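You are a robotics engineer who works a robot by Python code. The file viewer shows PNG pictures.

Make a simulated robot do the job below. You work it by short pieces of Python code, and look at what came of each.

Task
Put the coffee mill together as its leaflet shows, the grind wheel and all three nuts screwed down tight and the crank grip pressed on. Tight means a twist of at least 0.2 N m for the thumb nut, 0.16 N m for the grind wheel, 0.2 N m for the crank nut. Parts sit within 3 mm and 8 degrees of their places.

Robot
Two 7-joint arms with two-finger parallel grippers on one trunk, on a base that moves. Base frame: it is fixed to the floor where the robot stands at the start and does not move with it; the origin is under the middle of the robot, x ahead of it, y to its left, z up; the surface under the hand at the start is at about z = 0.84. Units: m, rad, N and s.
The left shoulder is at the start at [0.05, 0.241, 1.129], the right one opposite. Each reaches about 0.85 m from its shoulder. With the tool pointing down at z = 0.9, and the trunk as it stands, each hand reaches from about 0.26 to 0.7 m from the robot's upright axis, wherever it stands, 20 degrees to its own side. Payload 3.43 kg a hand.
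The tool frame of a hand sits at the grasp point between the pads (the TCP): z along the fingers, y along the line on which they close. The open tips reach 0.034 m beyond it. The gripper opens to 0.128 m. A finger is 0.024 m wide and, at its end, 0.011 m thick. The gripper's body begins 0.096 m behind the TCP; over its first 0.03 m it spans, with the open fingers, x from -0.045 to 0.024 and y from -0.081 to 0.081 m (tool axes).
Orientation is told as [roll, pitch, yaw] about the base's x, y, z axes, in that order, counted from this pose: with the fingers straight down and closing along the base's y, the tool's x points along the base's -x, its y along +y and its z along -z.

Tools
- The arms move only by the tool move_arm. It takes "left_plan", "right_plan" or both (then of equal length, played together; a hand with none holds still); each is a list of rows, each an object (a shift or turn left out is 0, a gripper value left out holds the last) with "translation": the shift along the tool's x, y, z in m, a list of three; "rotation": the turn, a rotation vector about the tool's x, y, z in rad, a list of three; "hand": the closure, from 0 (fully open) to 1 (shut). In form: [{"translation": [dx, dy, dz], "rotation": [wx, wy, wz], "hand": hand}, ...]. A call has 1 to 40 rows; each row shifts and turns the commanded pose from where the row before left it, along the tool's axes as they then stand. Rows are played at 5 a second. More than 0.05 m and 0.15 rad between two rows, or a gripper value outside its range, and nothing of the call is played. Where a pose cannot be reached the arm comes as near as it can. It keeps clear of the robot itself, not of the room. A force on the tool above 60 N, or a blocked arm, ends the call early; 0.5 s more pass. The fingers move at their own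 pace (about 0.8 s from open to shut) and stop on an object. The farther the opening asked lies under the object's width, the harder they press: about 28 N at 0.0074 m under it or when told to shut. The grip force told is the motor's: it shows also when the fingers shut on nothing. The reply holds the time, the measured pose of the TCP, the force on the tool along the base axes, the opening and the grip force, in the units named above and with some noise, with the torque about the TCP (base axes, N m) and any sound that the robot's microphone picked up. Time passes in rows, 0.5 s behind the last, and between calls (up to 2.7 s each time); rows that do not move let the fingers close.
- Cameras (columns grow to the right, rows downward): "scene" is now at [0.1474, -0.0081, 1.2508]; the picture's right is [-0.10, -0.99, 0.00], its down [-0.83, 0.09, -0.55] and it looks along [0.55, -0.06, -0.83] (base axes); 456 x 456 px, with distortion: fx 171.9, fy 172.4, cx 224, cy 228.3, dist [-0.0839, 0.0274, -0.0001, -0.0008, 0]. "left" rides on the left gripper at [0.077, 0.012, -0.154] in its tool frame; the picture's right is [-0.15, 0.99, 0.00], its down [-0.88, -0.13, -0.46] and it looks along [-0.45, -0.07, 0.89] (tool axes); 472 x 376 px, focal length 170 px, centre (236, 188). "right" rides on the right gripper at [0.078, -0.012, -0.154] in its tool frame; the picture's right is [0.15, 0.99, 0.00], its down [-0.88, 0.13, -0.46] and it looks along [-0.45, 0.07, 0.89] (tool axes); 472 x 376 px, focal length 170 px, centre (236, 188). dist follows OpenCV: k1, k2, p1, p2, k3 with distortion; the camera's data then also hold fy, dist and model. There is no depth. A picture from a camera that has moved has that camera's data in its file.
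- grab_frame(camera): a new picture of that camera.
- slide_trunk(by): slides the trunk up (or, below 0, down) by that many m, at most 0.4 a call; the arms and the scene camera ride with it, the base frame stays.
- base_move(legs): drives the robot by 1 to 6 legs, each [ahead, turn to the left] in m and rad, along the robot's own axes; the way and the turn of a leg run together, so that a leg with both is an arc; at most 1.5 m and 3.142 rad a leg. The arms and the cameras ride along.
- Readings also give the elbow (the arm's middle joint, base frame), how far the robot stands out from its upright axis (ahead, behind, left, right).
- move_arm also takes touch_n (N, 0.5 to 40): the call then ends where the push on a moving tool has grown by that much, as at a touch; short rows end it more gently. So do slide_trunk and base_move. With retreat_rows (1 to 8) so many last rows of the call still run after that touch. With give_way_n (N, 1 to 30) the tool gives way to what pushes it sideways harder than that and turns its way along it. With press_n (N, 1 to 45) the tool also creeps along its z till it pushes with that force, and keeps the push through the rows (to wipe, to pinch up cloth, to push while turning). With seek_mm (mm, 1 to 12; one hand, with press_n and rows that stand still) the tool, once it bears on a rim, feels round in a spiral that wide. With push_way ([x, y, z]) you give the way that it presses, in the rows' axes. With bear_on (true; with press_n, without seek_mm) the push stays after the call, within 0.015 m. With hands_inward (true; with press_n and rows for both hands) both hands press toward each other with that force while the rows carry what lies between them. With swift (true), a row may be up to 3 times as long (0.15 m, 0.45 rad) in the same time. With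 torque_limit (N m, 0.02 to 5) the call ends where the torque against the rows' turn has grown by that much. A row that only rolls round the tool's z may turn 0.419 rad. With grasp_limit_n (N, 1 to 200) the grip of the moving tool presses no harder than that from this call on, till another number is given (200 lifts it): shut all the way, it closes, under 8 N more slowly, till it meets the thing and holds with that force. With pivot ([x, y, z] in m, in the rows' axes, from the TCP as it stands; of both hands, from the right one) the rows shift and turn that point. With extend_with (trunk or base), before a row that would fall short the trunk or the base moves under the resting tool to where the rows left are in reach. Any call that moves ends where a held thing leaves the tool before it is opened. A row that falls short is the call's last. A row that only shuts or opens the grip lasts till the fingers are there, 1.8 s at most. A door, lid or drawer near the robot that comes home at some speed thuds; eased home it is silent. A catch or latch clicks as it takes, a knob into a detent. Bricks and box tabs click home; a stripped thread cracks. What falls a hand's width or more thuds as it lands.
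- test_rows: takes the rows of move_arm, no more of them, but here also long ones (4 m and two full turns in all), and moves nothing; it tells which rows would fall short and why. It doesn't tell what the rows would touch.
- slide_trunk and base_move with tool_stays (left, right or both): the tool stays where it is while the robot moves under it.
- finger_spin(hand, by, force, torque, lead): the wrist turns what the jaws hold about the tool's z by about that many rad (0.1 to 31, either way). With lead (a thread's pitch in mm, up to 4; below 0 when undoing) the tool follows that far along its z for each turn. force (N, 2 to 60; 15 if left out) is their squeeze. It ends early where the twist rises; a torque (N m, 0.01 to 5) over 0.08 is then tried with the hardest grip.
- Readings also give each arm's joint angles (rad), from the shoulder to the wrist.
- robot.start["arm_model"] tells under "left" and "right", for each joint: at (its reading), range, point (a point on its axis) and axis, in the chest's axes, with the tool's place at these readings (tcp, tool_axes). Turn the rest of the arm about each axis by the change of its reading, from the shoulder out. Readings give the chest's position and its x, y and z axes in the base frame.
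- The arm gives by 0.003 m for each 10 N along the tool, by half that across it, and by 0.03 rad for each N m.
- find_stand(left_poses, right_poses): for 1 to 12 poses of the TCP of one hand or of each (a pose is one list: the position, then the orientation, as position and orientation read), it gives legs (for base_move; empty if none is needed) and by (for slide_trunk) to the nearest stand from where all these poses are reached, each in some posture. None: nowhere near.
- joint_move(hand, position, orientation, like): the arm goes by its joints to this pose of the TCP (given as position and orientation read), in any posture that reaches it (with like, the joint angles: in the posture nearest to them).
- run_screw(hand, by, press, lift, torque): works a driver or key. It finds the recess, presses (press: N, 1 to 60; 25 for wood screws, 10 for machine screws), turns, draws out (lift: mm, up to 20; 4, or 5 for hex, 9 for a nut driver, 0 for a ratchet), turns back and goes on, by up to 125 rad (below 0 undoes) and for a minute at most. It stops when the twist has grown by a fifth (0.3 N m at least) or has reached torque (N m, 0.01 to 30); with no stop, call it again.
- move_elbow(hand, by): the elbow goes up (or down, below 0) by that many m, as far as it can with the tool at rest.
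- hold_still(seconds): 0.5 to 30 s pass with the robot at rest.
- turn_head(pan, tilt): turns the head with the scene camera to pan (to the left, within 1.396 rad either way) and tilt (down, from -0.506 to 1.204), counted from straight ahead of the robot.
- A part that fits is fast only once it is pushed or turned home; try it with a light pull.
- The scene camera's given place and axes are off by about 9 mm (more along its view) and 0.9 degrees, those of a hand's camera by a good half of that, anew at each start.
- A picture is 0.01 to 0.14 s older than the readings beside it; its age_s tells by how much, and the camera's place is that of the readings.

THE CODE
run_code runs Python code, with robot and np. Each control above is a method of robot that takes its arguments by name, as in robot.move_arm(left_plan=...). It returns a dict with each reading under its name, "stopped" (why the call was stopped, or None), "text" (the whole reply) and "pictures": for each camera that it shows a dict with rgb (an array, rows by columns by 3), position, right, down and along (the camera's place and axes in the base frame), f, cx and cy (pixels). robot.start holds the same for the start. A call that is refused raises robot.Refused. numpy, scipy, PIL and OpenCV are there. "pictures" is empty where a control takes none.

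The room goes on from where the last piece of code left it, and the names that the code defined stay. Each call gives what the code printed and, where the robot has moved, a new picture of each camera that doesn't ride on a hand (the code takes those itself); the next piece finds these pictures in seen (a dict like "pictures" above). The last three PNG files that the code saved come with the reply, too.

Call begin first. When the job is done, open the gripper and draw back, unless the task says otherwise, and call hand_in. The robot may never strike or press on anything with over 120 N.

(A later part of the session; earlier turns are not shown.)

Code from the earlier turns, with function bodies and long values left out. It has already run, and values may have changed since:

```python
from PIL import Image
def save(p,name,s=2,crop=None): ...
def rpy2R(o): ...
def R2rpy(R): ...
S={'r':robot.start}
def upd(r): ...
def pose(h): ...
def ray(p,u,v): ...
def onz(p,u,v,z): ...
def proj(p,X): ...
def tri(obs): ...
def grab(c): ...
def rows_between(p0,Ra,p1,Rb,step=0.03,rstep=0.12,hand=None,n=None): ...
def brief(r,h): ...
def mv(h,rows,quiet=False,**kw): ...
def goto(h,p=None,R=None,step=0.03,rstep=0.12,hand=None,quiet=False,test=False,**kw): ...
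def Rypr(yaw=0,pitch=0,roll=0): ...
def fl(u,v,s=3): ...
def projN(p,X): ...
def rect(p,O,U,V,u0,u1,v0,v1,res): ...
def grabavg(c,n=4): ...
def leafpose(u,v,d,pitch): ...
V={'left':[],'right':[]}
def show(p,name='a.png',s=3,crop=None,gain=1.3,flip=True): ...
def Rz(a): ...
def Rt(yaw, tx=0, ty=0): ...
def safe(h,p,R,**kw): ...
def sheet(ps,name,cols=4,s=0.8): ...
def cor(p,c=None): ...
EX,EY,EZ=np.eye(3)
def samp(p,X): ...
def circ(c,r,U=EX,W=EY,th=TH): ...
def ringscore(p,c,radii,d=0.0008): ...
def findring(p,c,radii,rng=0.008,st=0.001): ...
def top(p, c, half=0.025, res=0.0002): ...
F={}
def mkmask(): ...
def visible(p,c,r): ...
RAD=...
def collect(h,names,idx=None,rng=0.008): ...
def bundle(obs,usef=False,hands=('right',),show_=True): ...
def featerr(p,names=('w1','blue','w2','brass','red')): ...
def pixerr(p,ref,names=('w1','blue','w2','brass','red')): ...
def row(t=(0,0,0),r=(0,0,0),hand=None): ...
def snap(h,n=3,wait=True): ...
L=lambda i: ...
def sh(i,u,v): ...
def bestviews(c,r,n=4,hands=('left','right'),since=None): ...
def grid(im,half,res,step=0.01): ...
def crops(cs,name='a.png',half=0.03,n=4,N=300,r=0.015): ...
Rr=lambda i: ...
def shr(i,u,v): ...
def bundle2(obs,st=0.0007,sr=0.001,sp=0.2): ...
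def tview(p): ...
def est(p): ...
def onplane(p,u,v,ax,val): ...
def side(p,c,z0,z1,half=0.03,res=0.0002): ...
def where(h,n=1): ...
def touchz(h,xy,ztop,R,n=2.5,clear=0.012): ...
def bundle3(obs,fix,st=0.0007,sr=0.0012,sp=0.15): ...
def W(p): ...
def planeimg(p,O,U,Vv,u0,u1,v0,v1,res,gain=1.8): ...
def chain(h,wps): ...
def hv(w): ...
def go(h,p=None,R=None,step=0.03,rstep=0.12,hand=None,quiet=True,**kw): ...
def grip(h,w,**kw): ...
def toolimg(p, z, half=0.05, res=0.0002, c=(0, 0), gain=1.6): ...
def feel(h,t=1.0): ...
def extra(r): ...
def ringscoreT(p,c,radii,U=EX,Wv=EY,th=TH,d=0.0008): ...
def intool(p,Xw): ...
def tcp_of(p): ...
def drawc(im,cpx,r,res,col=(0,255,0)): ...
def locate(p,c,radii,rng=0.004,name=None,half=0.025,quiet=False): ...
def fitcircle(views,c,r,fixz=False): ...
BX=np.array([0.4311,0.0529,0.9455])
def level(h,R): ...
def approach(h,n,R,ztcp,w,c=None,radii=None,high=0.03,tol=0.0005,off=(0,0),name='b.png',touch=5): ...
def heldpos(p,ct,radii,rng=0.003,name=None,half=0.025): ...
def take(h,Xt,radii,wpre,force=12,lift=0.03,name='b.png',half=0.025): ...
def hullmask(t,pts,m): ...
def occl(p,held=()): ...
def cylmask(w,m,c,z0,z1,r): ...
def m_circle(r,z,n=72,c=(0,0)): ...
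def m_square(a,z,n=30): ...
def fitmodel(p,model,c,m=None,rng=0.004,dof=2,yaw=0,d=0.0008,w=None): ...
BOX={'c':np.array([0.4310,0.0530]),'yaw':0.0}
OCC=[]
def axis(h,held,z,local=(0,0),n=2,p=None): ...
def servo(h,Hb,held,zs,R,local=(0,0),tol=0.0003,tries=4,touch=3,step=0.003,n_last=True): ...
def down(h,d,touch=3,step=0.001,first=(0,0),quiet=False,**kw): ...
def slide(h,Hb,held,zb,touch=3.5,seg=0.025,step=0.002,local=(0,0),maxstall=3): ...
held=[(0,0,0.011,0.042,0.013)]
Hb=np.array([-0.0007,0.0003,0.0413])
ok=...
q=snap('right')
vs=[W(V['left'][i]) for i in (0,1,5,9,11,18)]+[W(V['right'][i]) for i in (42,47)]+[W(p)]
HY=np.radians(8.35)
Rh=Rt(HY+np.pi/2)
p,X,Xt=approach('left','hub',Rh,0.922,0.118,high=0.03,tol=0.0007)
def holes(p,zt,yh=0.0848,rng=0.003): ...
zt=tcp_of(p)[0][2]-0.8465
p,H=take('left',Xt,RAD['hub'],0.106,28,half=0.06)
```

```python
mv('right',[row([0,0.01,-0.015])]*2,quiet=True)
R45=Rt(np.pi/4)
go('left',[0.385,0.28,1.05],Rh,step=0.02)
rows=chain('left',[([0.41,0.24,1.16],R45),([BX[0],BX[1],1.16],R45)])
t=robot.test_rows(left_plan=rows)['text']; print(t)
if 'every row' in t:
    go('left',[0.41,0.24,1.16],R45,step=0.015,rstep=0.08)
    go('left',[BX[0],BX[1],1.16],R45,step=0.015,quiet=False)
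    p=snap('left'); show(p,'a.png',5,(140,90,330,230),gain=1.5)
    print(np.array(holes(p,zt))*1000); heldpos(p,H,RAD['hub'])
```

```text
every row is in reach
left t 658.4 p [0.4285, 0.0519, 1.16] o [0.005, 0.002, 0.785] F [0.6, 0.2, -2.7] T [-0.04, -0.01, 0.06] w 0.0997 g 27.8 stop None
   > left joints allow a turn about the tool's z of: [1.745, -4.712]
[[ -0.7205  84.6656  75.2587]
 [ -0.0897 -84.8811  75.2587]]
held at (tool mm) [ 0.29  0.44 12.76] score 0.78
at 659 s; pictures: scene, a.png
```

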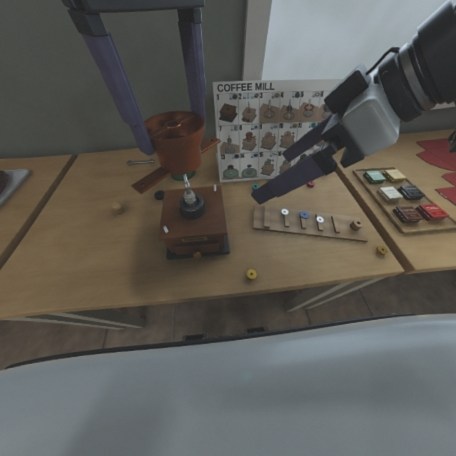

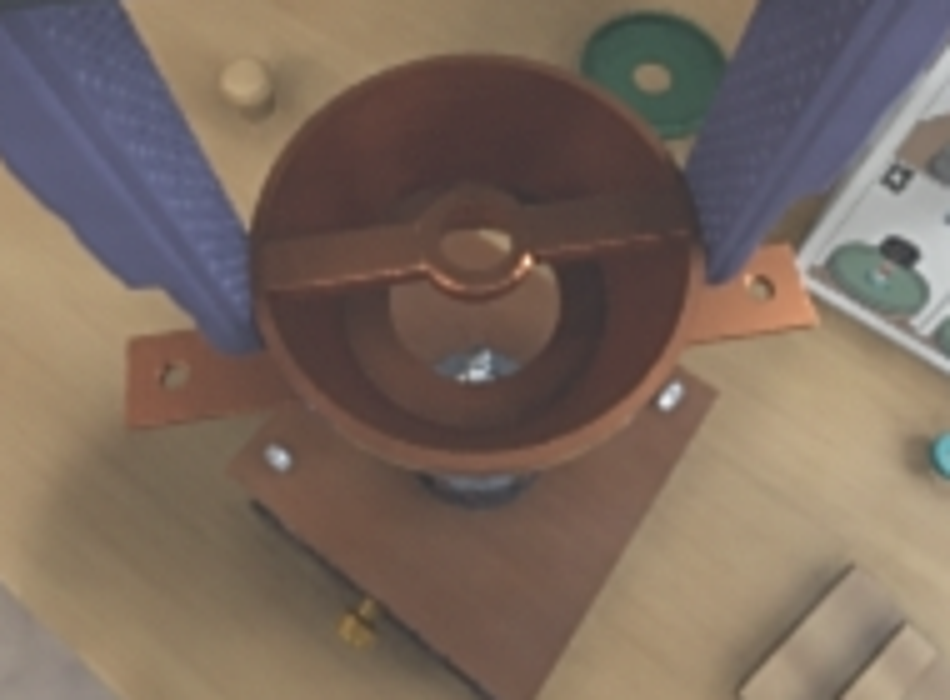

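```python
Hb=np.array([0.0001,0.0003,0.082])
held=[(0,0,0.012,0.025,0.051),(0,0,0.04,0.082,0.039)]+[(0,y,0.074,0.082,0.016) for y in (-0.088,-0.07,-0.05,0.05,0.07,0.088)]
p,ok=servo('left',Hb,held,[1.065,1.03,1.005,0.985,0.969],R45,tries=2,tol=0.0005,step=0.004)
t_,Ra=tcp_of(p); print(t_,R2rpy(Ra))
show(p,'a.png',5,(140,90,330,230),gain=1.5)
q=snap('right'); show(q,'b.png')
ST=[np.array([0.06,-0.06]),np.array([-0.06,0.06])]
ims=[side(W(q),np.r_[BOX['c']+s,0],0.93,1.0,0.025,0.0001) for s in ST]
Image.fromarray(np.hstack(ims)).save('c.png')
```

```text
z 1.0779 err [-1.94 -1.06 12.91] box [430.3  52.7] 0.0019 sc 4.8 63
  z 1.0640 err [-0.02  0.02 33.98] box [430.9  52.6] 0.0015 sc 4.7 64
  z 1.0304 err [ 0.43 -0.47 25.36] box [431.1  52.5] 0.0035 sc 5.0 60
  z 1.0052 err [-0.35  0.07 20.24] box [430.9  52.9] 0.0016 sc 5.2 58
  z 0.9859 err [ 0.47  0.62 16.9 ] box [430.8  52.8] 0.0012 sc 5.0 55
  z 0.9689 err [ 0.05 -0.28 -0.1 ] box [431.   53.1] 0.0003 sc 5.3 53
[0.4313 0.053  1.0509] [0.003  0.0012 0.7842]
at 671 s; pictures: scene, a.png, b.png, c.png
```

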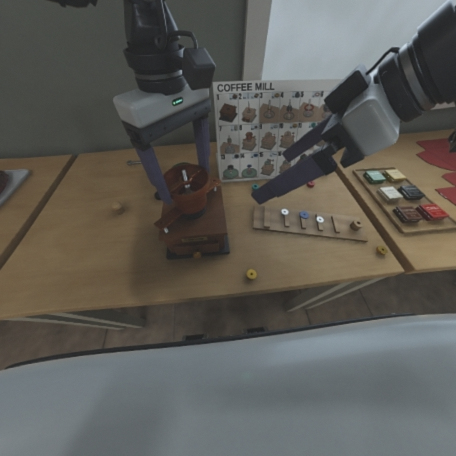

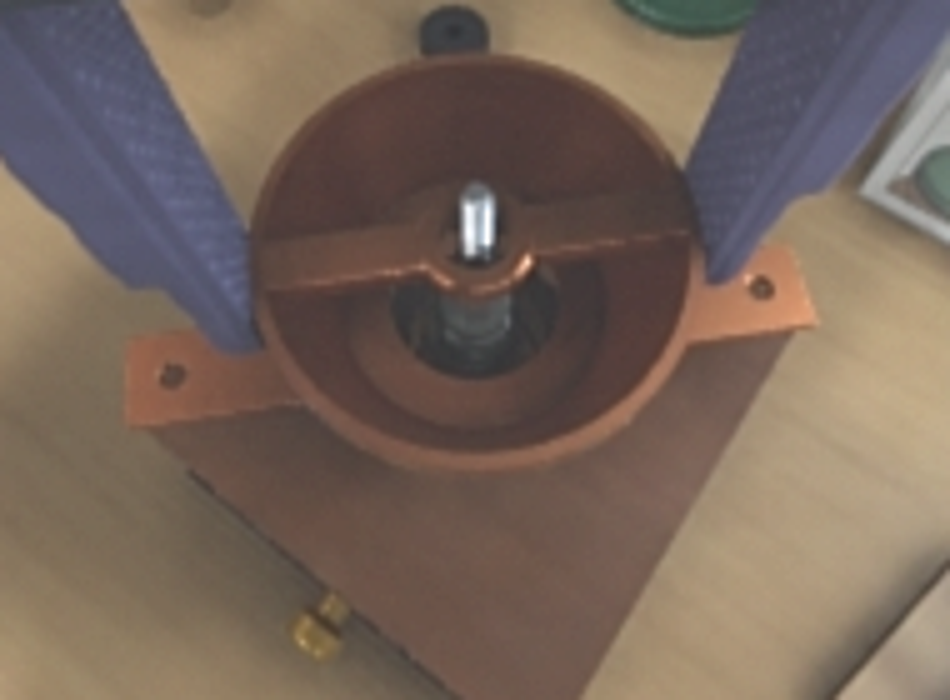

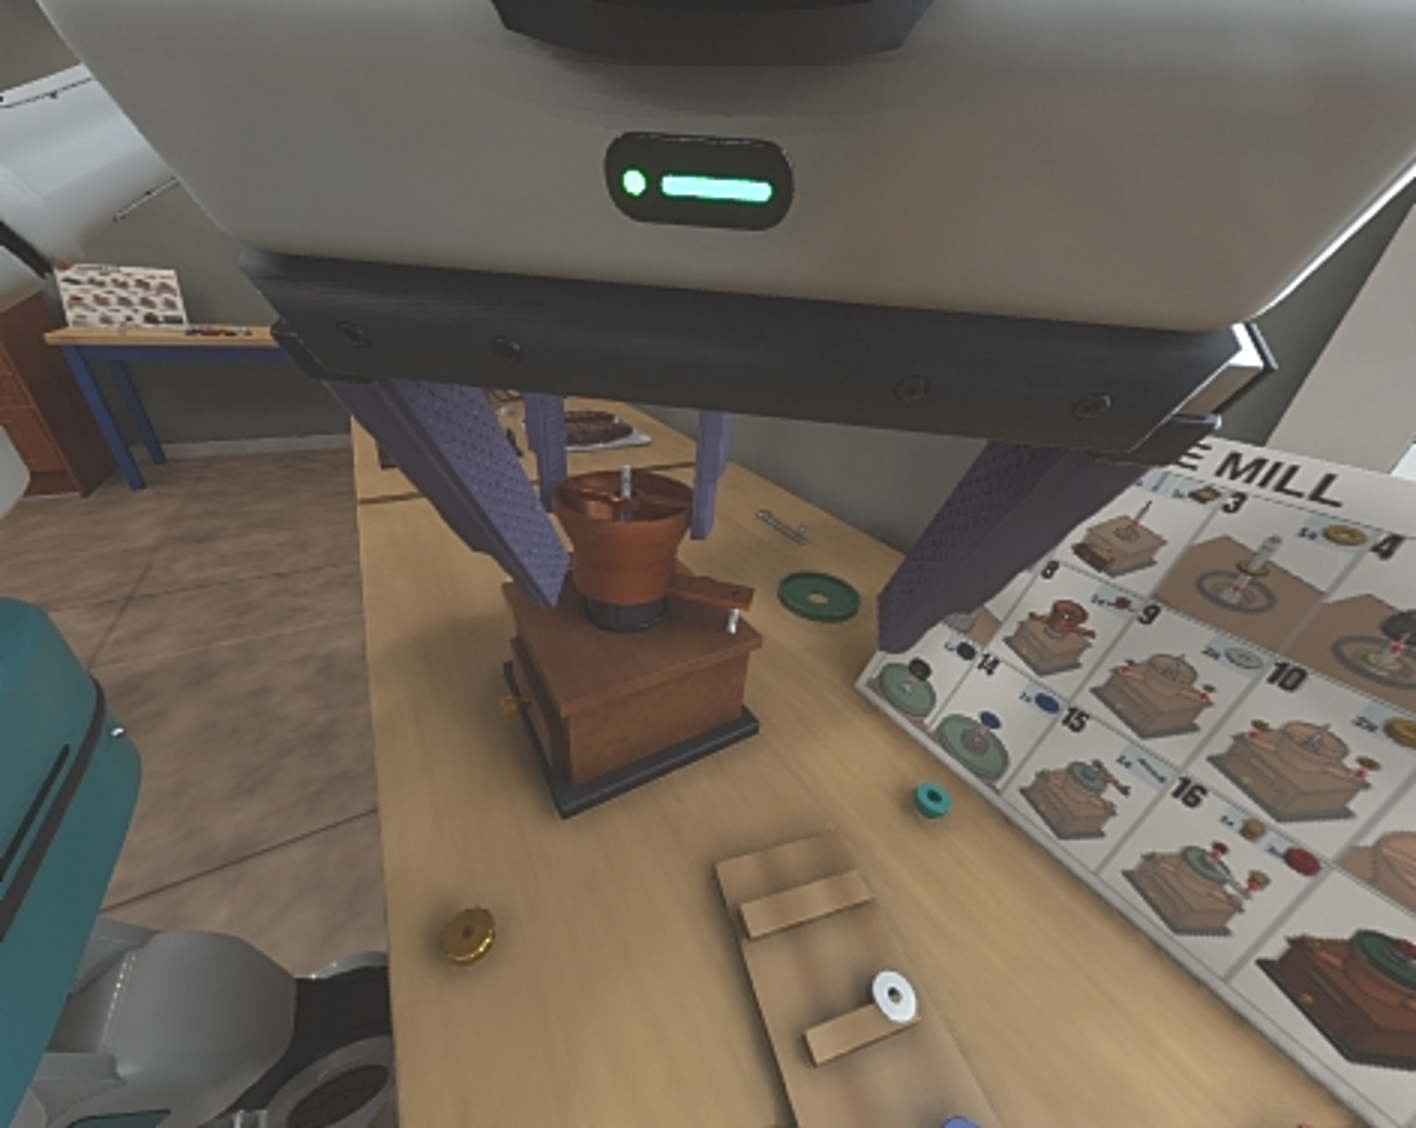

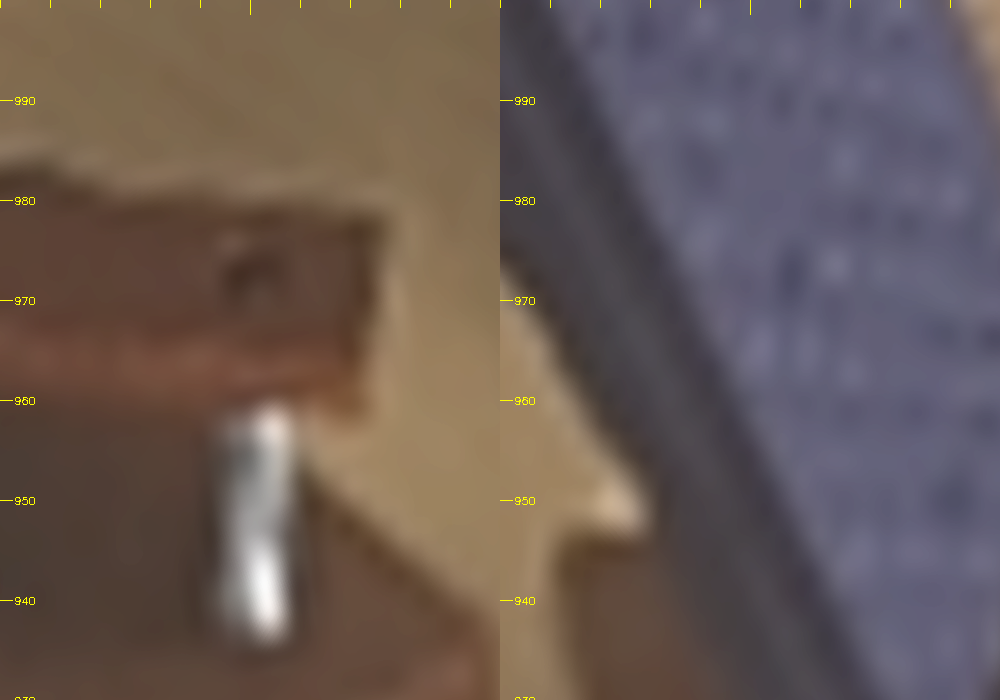

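```python
p,ok=slide('left',Hb,held,0.944,seg=0.012,step=0.001,maxstall=2)
print(ok,feel('left'))
if ok:
    r,t=down('left',0.008); print('bottom',t[2]-0.082)
p=snap('left'); show(p,'a.png',5,(140,90,330,230),gain=1.5)
q=snap('right'); show(q,'b.png',7,(200,130,330,230),gain=1.5)
```

```text
z 0.9689 err [ 0.05 -0.23] box [430.9  53.1] F [-0.1, -0.2, -1.7]
  z 0.9556 err [-0.25 -0.29] box [430.7  51.8] F [0.5, 0.2, -2.5]
  z 0.9432 err [0.12 0.07] box [430.5  52.1] F [0.6, -0.9, -1.5]
True (array([ 0.6, -0.6, -2.8]), array([ 0.01, -0.02,  0.01]))
down: tcp [0.4309 0.0525 1.0212] F [-0.3, -0.1, -2.2] T [0.02, 0.02, -0.03] w 0.0997 STOP []
bottom 0.9391512790754651
at 682 s; pictures: scene, a.png, b.png
```

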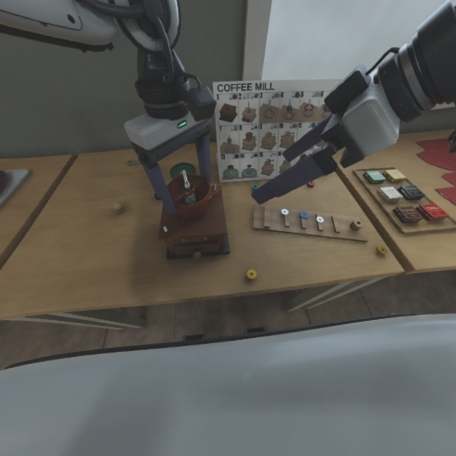

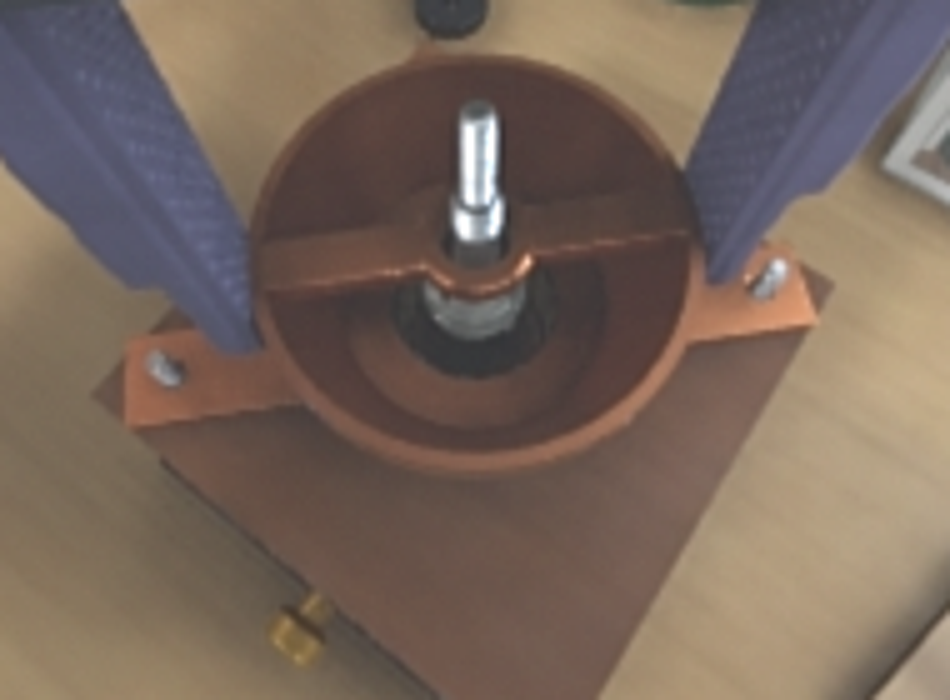

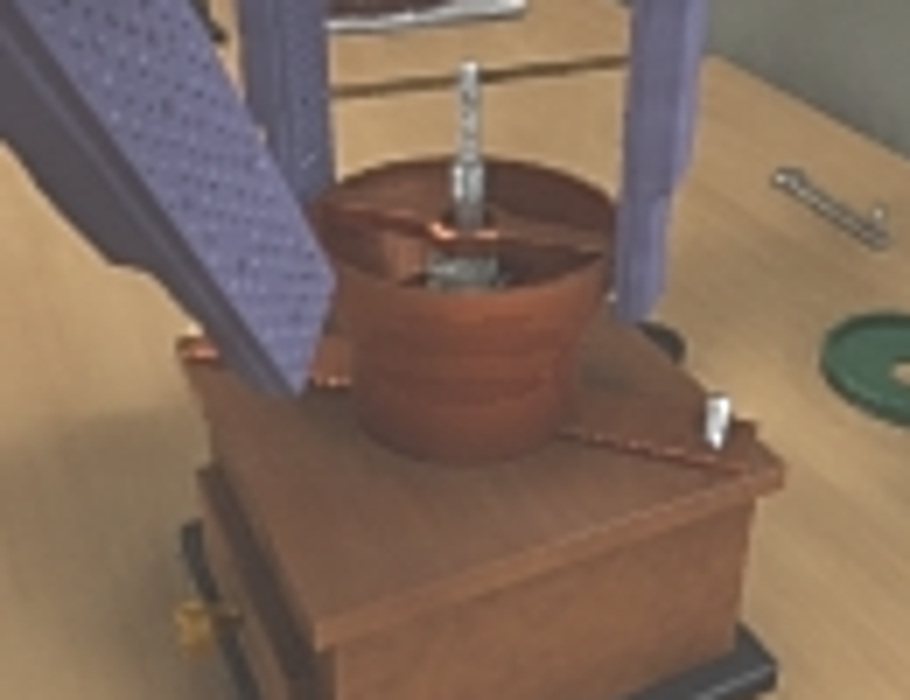

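```python
r=mv('left',[row()]*6,press_n=6,quiet=True); print(where('left')[0])
grip('left',0.12,quiet=True)
mv('left',[row([0,0,-0.005])]*2+[row([0,0,-0.02],hand=0)]*5,quiet=True)
go('left',[0.42,0.36,1.10],Rt(0.5))
OCC[:]=[(0,0,0.94,0.975,0.039),(0,0,0.995,1.009,0.051)]+[(s*0.0707*k,-s*0.0707*k,0.94,0.946,0.016) for s in (1,-1) for k in (0.6,0.8,1.0)]
go('right',[0.44,-0.15,1.10],Rt(0))
RS=[Rt(np.radians(-225)),Rt(np.radians(-45))]
go('right',[0.48,-0.12,1.10],Rt(-2.0))
go('right',[0.491,-0.007,1.105],RS[0],hand=hv(0.03))
go('right',[0.491,-0.007,1.0],RS[0],step=0.01,touch_n=4,quiet=False)
T,p,info=axis('right',[],0.96,ST[0],n=3); print(T*1000,info); show(p,'a.png',7,(175,100,305,230),gain=1.5)
def studimg(p,T,half=0.015):
    t=tview(p); res=half/300; im=np.clip(rect(t,T,-EY,-EX,-half,half,-half,half,res)*1.2,0,255).astype(np.uint8).copy(); drawc(im,(300,300),0.003,res); return im
ims=[studimg(p,T)]
go('right',[0.491,-0.007,1.11],RS[0])
go('right',[0.46,0.0,1.12],Rt(-2.0))
go('right',[0.40,0.06,1.12],RS[1])
rows=chain('right',[([0.371,0.113,1.11],RS[1]),([0.371,0.113,0.975],RS[1])]); t=robot.test_rows(right_plan=rows)['text']; print(t)
if 'every row' in t:
    go('right',[0.371,0.113,1.11],RS[1]); go('right',[0.371,0.113,1.0],RS[1],step=0.01,touch_n=4,quiet=False)
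    T,p,info=axis('right',[],0.96,ST[1],n=3); print(T*1000,info); show(p,'b.png',7,(175,100,305,230),gain=1.5); ims.append(studimg(p,T))
    print(S['r']['right_joint angles'],S['r']['right_elbow'])
Image.fromarray(np.hstack(ims)).save('c.png')
```

```text
[0.431  0.0525 1.0203]
right t 703.0 p [0.4927, -0.0082, 1.0021] o [-0.006, 0.003, 2.358] F [0.8, 0.7, 0.2] T [0.0, 0.04, -0.01] w 0.0296 g 0.0 stop None
   > right joints allow a turn about the tool's z of: [1.571, -4.887]
[ 0.2405 -3.3611 41.7908] (array([0.4351, 0.0544, 0.    ]), np.float64(0.0109646711446234), np.float64(5.492770195007324), 26)
every row is in reach
right t 717.1 p [0.3721, 0.1137, 1.0009] o [0.009, 0.0, -0.78] F [0.0, 0.3, -0.4] T [-0.01, 0.01, 0.0] w 0.0296 g 0.0 stop None
   > right joints allow a turn about the tool's z of: [2.967, -2.094]
[ 2.5282 -4.8602 40.6468] (array([0.4281, 0.0535, 0.    ]), np.float64(0.013725812952011357), np.float64(6.1497321128845215), 25)
[1.965, -0.117, -1.653, 1.415, -1.169, 1.504, -0.857] [0.3306, -0.186, 1.2465]
at 718 s; pictures: scene, a.png, b.png, c.png
```

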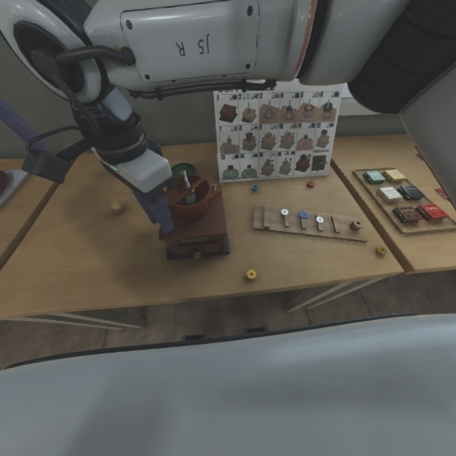

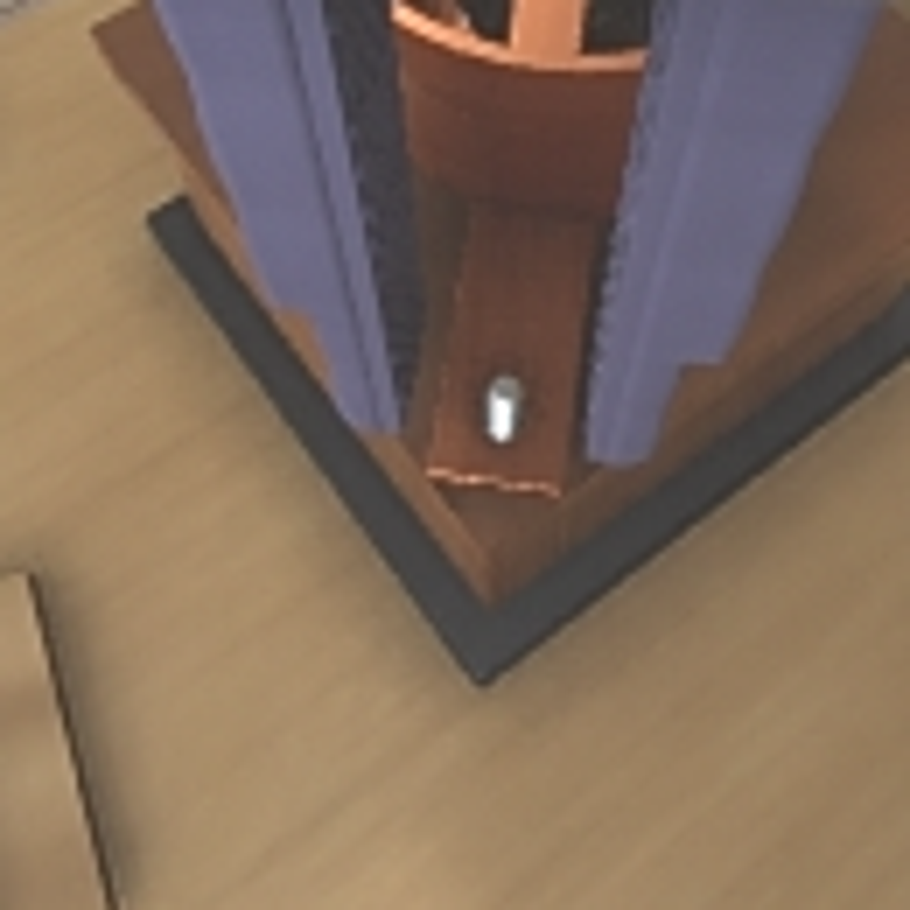

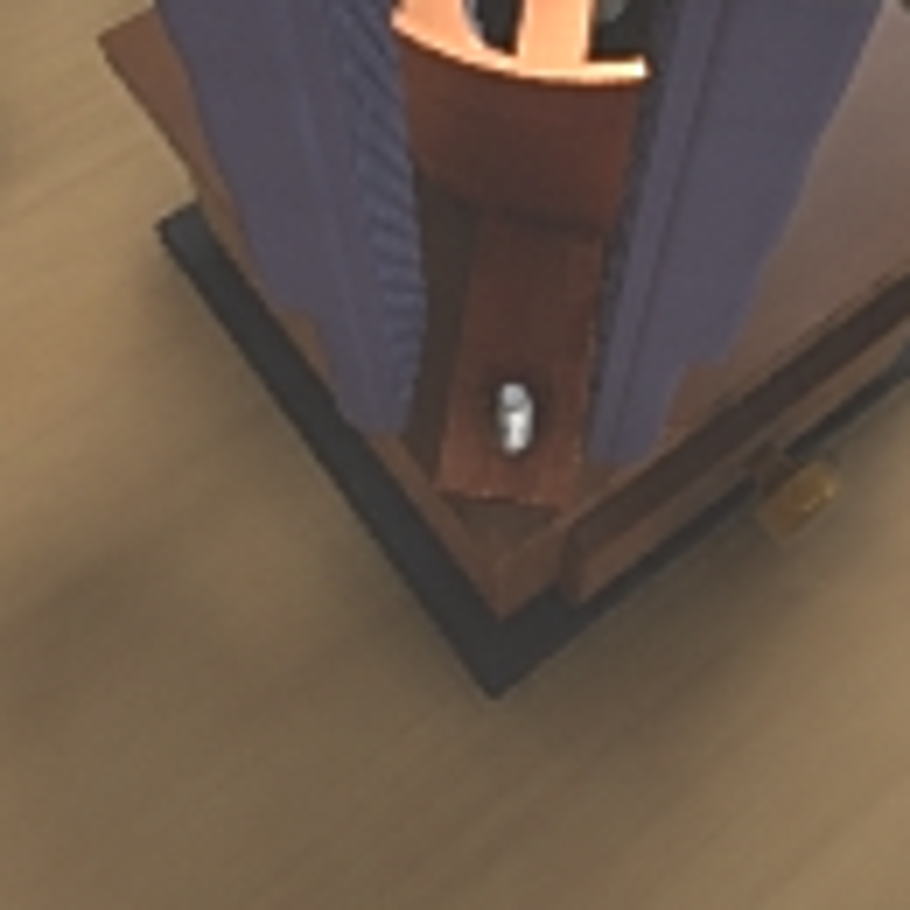

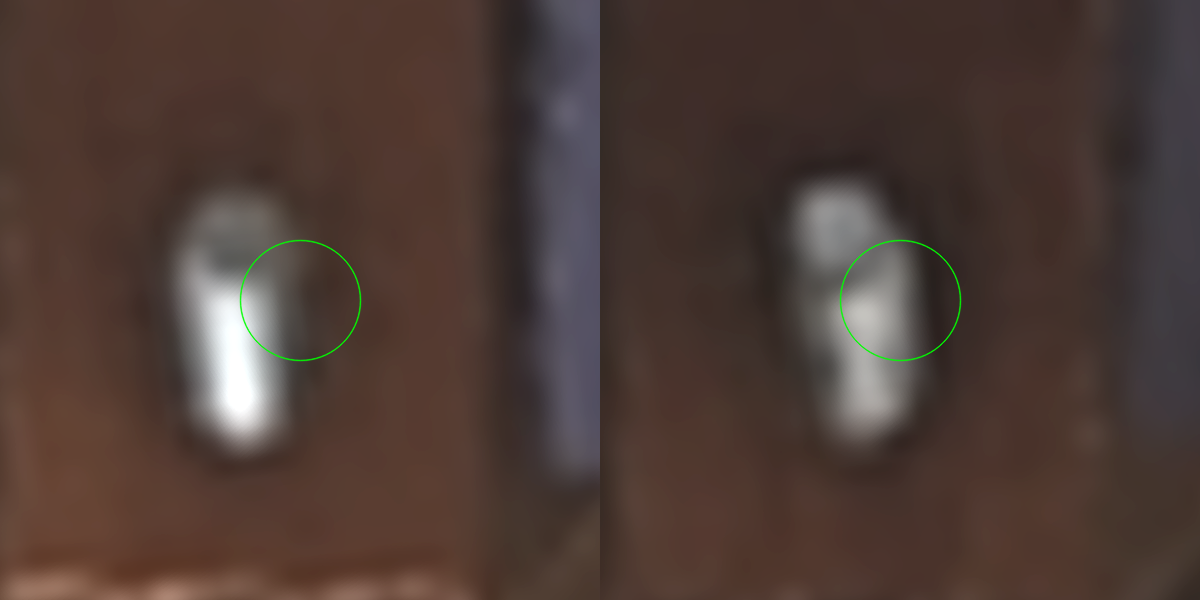

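```python
pA,pB=V['right'][-2],V['right'][-1]
def m_corner(b,z,s,n=30):
    P=[];N=[];u=np.linspace(-b*0.9,b*0.96,n)
    P.append(np.c_[0*u+s[0]*b,u*s[1],0*u+z]);N.append(np.tile([s[0],0,0.],(n,1)))
    P.append(np.c_[u*s[0],0*u+s[1]*b,0*u+z]);N.append(np.tile([0,s[1],0.],(n,1)))
    return np.vstack(P),np.vstack(N)
def cornerfit(p,k,held,b=0.083):
    m=occl(p,held); w=W(p)
    hullmask(w,[np.r_[BOX['c'],0]+Rz(BOX['yaw'])@[x*0.079,y*0.079,0]+[0,0,z] for x in (1,-1) for y in (1,-1) for z in (0.93,0.941)],m)
    hullmask(w,[np.r_[BOX['c'],0]+Rz(BOX['yaw'])@[x,y,0]+[0,0,z] for x in (-0.105,-0.08) for y in (0.011,-0.011) for z in (0.865,0.89)],m)
    return fitmodel(p,[m_corner(b,0.84,np.sign(ST[k]))],BOX['c'],m,dof=3,yaw=BOX['yaw'],rng=0.003,d=0.001)
obsT=[np.array([-3.0,-0.2,41.8])/1000,np.array([-0.9,-1.8,40.6])/1000]
for b in (0.082,0.083,0.084):
  for k,p in enumerate((pA,pB)):
    c,yw,sc,n=cornerfit(p,k,[],b); X=c+Rz(yw)@np.r_[ST[k],0]; X[2]=0.96
    print(b,k,c,'%.4f %.2f'%(yw,sc),n,(intool(p,X)-obsT[k])*1000)
```

```text
0.082 0 [0.4346 0.0525 0.    ] -0.0035 6.81 60 [ 4.2743 -0.3039 -0.0278]
0.082 1 [0.4287 0.055  0.    ] -0.0013 5.04 45 [ 4.0587 -0.3364  0.0661]
0.083 0 [0.4336 0.0534 0.    ] -0.0034 6.76 60 [ 2.8846 -0.2389 -0.0298]
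0.083 1 [0.4296 0.054  0.    ] -0.0012 5.11 48 [ 2.676  -0.3357  0.0677]
0.084 0 [0.4326 0.0545 0.    ] -0.0040 6.80 60 [ 1.4338 -0.2365 -0.0315]
0.084 1 [0.4307 0.0531 0.    ] -0.0017 5.11 50 [ 1.2582 -0.2597  0.0699]
at 718 s; pictures: none, as the robot has not moved
```

```python
axis_top=axis
def axis(h,held,z,local=(0,0),n=2,p=None):
    if abs(local[0])<0.05 or abs(local[1])<0.05: return axis_top(h,held,z,local,n,p)
    k=0 if local[0]>0 else 1
    p=snap(h,n) if p is None else p
    c,yw,sc,nn=cornerfit(p,k,held,0.085); X=c+Rz(yw)@[local[0],local[1],0]; X[2]=z
    return intool(p,X)+np.array([0,0.0002,0]),p,(c,yw,sc,nn)
go('right',[0.371,0.113,1.11],RS[1])
go('right',[0.42,-0.15,1.11],Rt(-0.4))
F['w1']=np.array([0.4615,-0.2165,0.8592]); F['w2']=np.array([0.4214,-0.316,0.8592])
p,X,Xt=approach('right','w1',Rt(-0.2),0.8885,0.034,high=0.03,tol=0.0007)
p,H=take('right',Xt,RAD['w1'],0.027,14)
show(p,'a.png',8,(185,120,285,220),gain=1.3)
```

```text
at z 0.9193 part in tool [-1.06 -0.85 60.11] step [-1.2 -1.  18.8]
  at z 0.9004 part in tool [-1.47 -0.77 41.14] step [-1.2 -0.6  8.8]
  at z 0.8924 part in tool [-0.39  0.81 33.2 ] step [-0.4  0.7  3.9]
  at z 0.8867 part in tool [ 1.16 -0.36 27.5 ] step [ 1.1 -0.4 -1.8]
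  at z 0.8890 part in tool [-0.88 -0.13 29.77] step [-1.  -0.1  0.5]
world [ 0.4612 -0.2173  0.8592] tool(mm) [-0.03  0.6  30.15] score 2.33
tcp [ 0.4612 -0.2178  0.8893]
right t 731.2 p [0.4608, -0.2183, 0.889] o [-0.004, 0.007, -0.204] F [0.2, -1.5, -1.1] T [0.01, 0.0, 0.01] w 0.02 g 9.4 stop None
   > right joints allow a turn about the tool's z of: [4.887, -1.047]
held at (tool mm) [ 1.47  0.01 30.15] score 2.16
held at (tool mm) [ 1.38  0.05 30.15] score 1.97
width 0.0199 force 13.4 [-0.2, -1.1, -0.7]
at 734 s; pictures: scene, b.png, a.png
```

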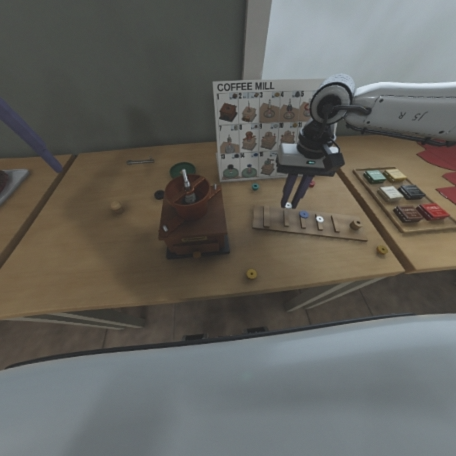

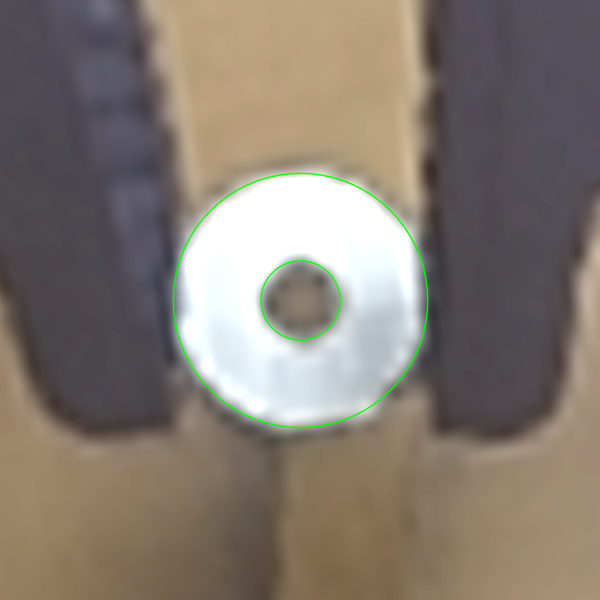

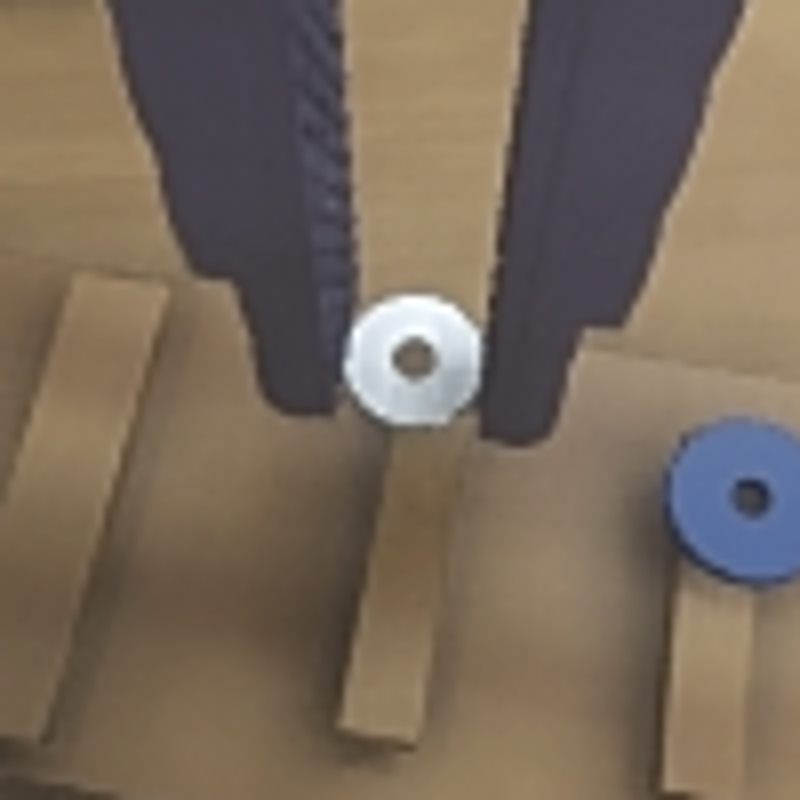

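```python
ps=V['right'][-3:]
for p in ps:
    t=tview(p); print(fitcircle([t],np.array([0.0007,0.0002,0.0302]),0.0106,fixz=True))
for p in ps[:2]: locate(p,[0.4432,-0.273,0.861],RAD['blue'])
Image.fromarray(np.hstack([toolimg(p,0.0302,0.025,0.0001,gain=1.0) for p in ps])).save('a.png')
```

```text
[ 0.0611  0.6375 30.9187 10.6516]
[ 1.4716  0.0466 30.5761 10.5391]
[ 1.4095  0.0401 30.7395 10.4567]
world [ 0.4428 -0.2735  0.861 ] tool(mm) [  6.52 -58.13  28.56] score 1.35
world [ 0.443  -0.2724  0.861 ] tool(mm) [  6.44 -56.91  28.57] score 1.36
at 734 s; pictures: a.png
```

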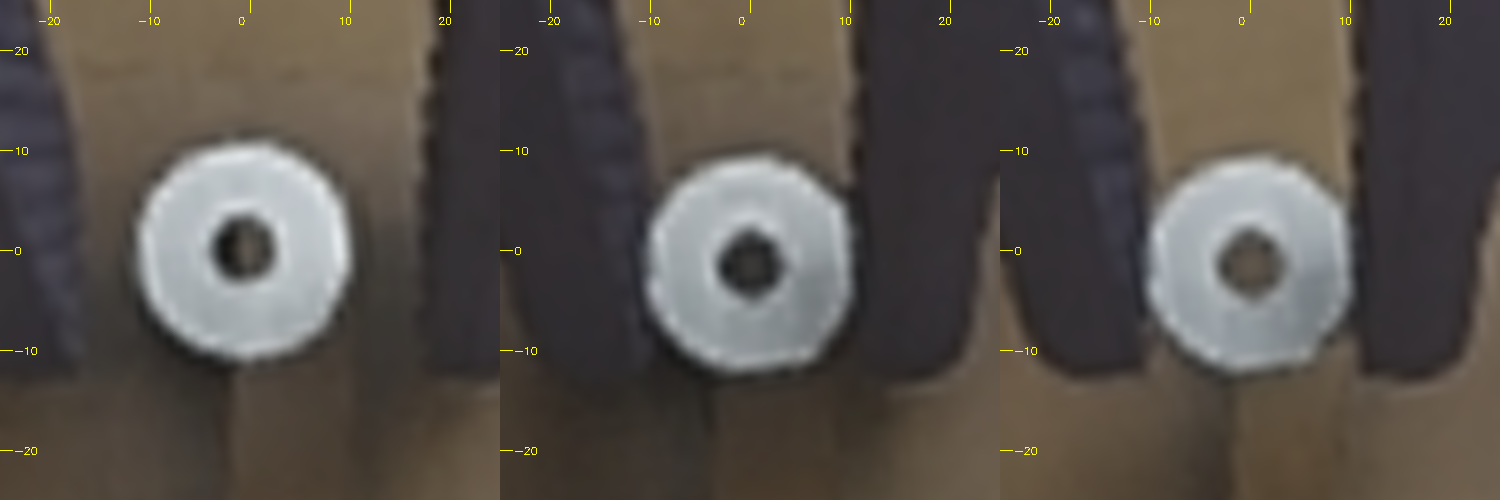

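```python
def tostud(k,zt=1.02):
    s=BOX['c']+(Rz(BOX['yaw'])@np.r_[ST[k],0])[:2]
    if k==0:
        go('right',[0.47,-0.17,1.04],Rt(-1.2)); go('right',[0.49,-0.12,1.08],Rt(-2.8)); go('right',[s[0]+0.02,s[1]-0.02,1.07],RS[0]); go('right',[s[0],s[1],zt],RS[0],step=0.015)
    else:
        go('right',[0.40,-0.17,1.11],Rt(-0.5)); go('right',[0.36,0.03,1.12],RS[1]); go('right',[s[0],s[1],1.10],RS[1]); go('right',[s[0],s[1],zt],RS[1],step=0.015)
tostud(0)
p=snap('right'); H=heldpos(p,H,RAD['w1'])
Hb=np.array([1.4,0.05,32.2])/1000; held=[(Hb[0],0,0.029,0.033,0.011)]
p,ok=servo('right',Hb,held,[0.972,0.9635],RS[0],local=ST[0],tries=4,tol=0.0004)
Image.fromarray(toolimg(p,0.0302,0.025,0.00006,gain=1.2)).save('a.png')
```

```text
held at (tool mm) [ 1.34  0.02 30.15] score 1.47
  z 0.9876 err [-3.09 -0.96 15.58] box [430.5  55.2] -0.0031 sc 6.8 60
  z 0.9724 err [ 0.2  -0.05  8.86] box [431.1  54.5] -0.0026 sc 7.0 60
  z 0.9633 err [-0.08 -0.05 -0.15] box [430.8  54. ] -0.0011 sc 6.9 60
at 747 s; pictures: scene, a.png
```

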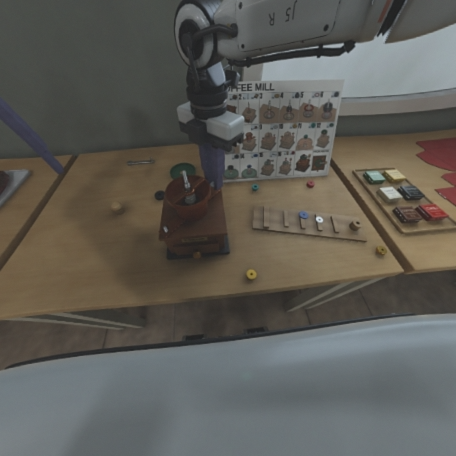

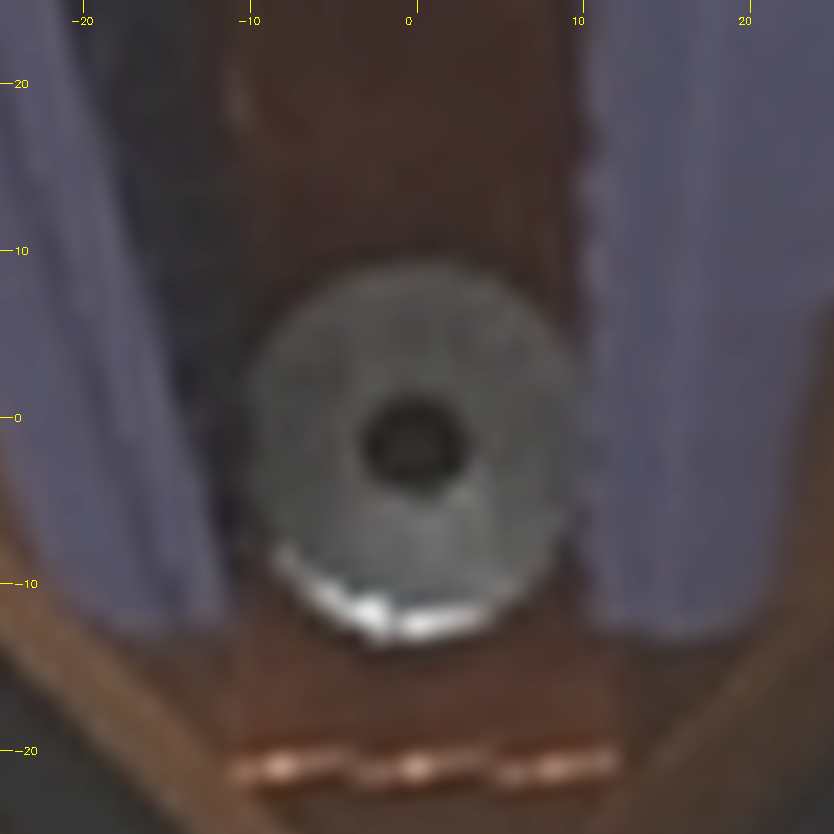

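```python
r,t=down('right',0.008,touch=2.5,step=0.0007); print('bottom',t[2]-Hb[2])
T,p,info=axis('right',held,t[2]-Hb[2],ST[0]); print((T-Hb)*1000,feel('right'))
Image.fromarray(toolimg(p,0.0302,0.025,0.00006,gain=1.2)).save('a.png')
```

```text
down: tcp [ 0.4896 -0.0048  0.9878] F [-0.6, -0.1, -0.2] T [-0.02, 0.02, 0.02] w 0.0199 free []
bottom 0.955581154612179
[-0.3768  0.1444 -0.0011] (array([ 0.4, -0.2,  0.1]), array([-0.03,  0.01, -0.01]))
at 752 s; pictures: scene, a.png
```

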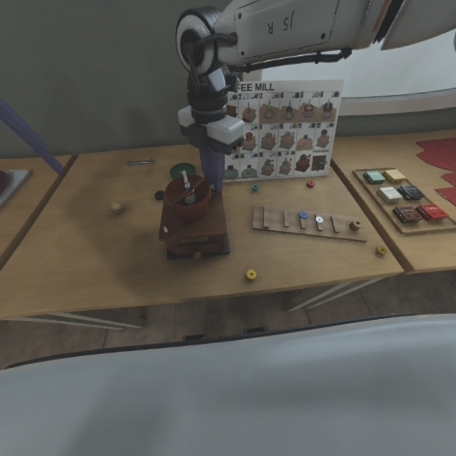

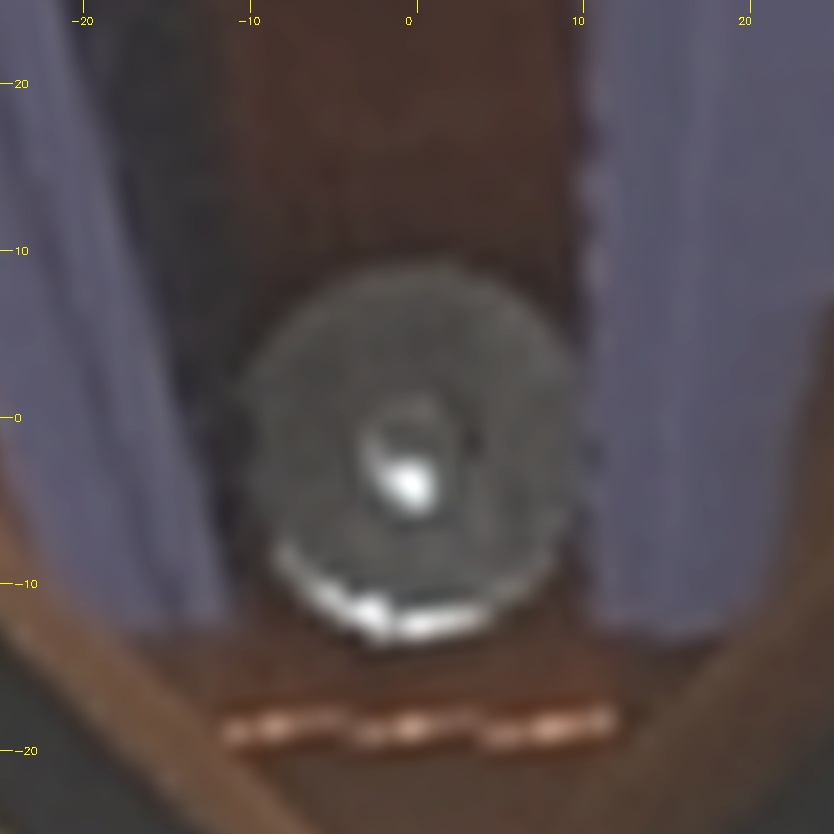

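```python
r,t=down('right',0.0095,touch=2.5,step=0.001); print('bottom',t[2]-Hb[2])
p=snap('right'); a=toolimg(p,0.0302,0.025,0.0001,gain=1.2)
grip('right',0.03,quiet=True)
mv('right',[row([0,0,-0.005])]*2+[row([0,0,-0.012])]*1,quiet=True)
p=snap('right'); show(p,'b.png',8,(185,110,285,210),gain=1.4)
Image.fromarray(a).save('a.png')
```

```text
down: tcp [ 0.4897 -0.0048  0.9786] F [0.9, 0.2, 1.6] T [-0.02, 0.02, 0.0] w 0.0199 free []
bottom 0.9463965230191647
at 757 s; pictures: scene, b.png, a.png
```

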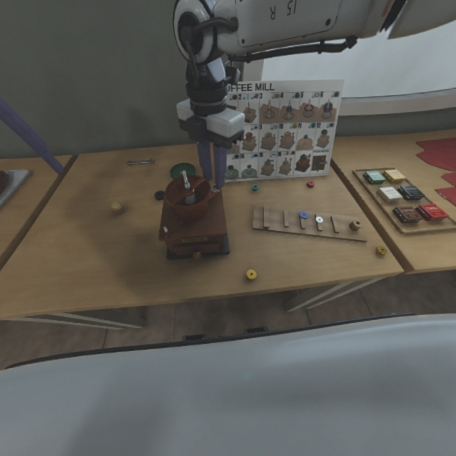

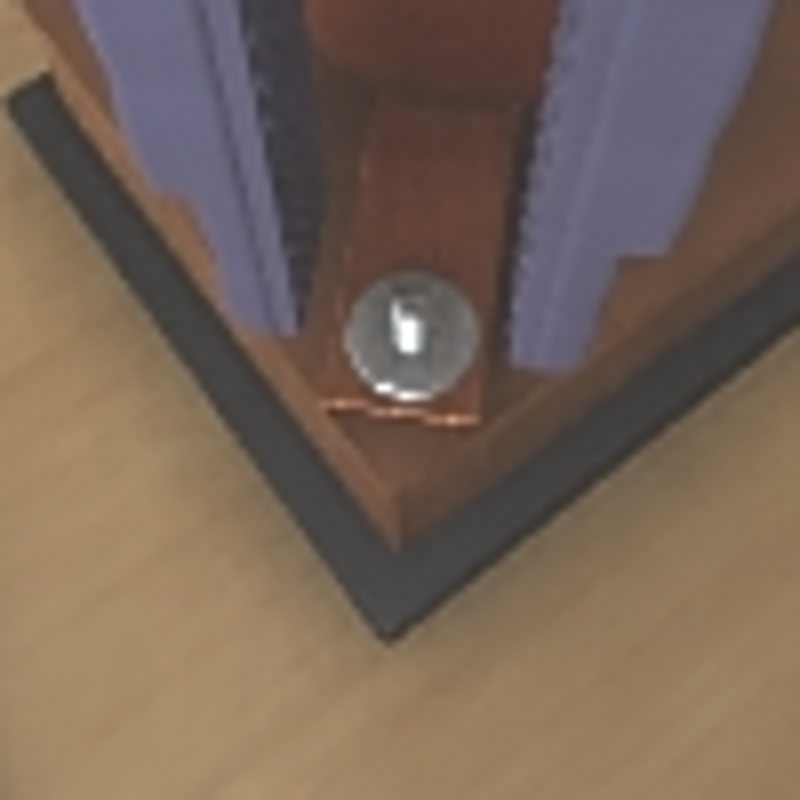

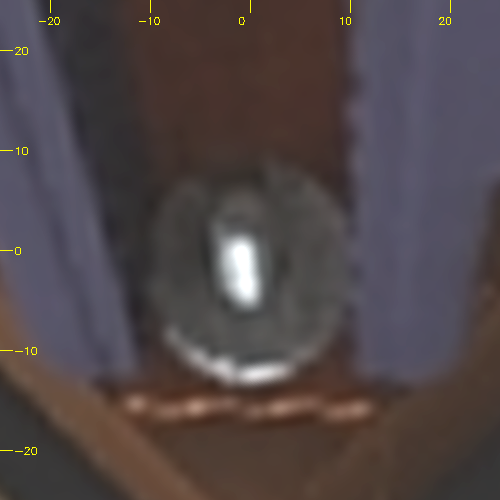

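```python
def fromstud(k):
    t,_=where('right')
    if k==0:
        go('right',[t[0]+0.005,t[1]-0.005,1.07],RS[0]); go('right',[0.49,-0.12,1.08],Rt(-2.8)); go('right',[0.46,-0.2,1.04],Rt(-1.2))
    else:
        go('right',[t[0],t[1],1.11],RS[1]); go('right',[0.36,0.03,1.12],RS[1]); go('right',[0.40,-0.17,1.10],Rt(-0.5))
fromstud(0)
p,X,Xt=approach('right','w2',Rt(-0.2),0.888,0.034,high=0.03,tol=0.0007)
p,H=take('right',Xt,RAD['w2'],0.027,14)
show(p,'c.png',8,(185,120,285,220),gain=1.3)
if abs(S['r']['right_width']-0.02)<0.002:
    tostud(1)
    p=snap('right'); heldpos(p,H,RAD['w1'])
    Hb=H+[0,0,0.002]; held=[(Hb[0],0,0.028,0.033,0.011)]
    p,ok=servo('right',Hb,held,[0.972,0.9625],RS[1],local=ST[1],tries=4,tol=0.0004)
    Image.fromarray(toolimg(p,H[2],0.025,0.00008,gain=1.2)).save('a.png')
```

```text
at z 0.9176 part in tool [ 0.27  1.16 58.35] step [ 0.2  1.  17.6]
  at z 0.8983 part in tool [ 0.86 -0.29 39.07] step [ 0.8 -0.4  7.3]
  at z 0.8928 part in tool [-0.2  -0.48 33.6 ] step [-0.2 -0.6  4.8]
  at z 0.8884 part in tool [-0.3   0.64 29.23] step [-0.1  0.6  0.4]
world [ 0.4212 -0.3157  0.8592] tool(mm) [-0.3   0.61 29.23] score 2.31
tcp [ 0.421  -0.3163  0.8884]
right t 773.1 p [0.4211, -0.3161, 0.8881] o [0.001, 0.005, -0.2] F [-0.1, -0.5, -0.3] T [-0.01, -0.01, -0.02] w 0.0198 g 13.4 stop None
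   > right joints allow a turn about the tool's z of: [5.061, -0.698]
held at (tool mm) [-0.29  0.02 29.23] score 2.35
held at (tool mm) [-0.37  0.04 29.23] score 2.16
width 0.0198 force 13.4 [0.4, 0.1, -0.4]
held at (tool mm) [-0.18 -0.   29.23] score 2.01
  z 0.9905 err [ 1.06 -0.61 18.52] box [432.6  50.9] 0.0007 sc 5.2 50
  z 0.9719 err [-0.74 -1.39  9.35] box [431.6  51.6] -0.0004 sc 5.3 50
  z 0.9617 err [ 0.89  0.5  -0.79] box [431.8  51.9] 0.0005 sc 5.3 49
  z 0.9617 err [ 0.18 -0.09 -0.76] box [431.2  51.7] -0.0022 sc 5.0 50
at 788 s; pictures: scene, b.png, c.png, a.png
```

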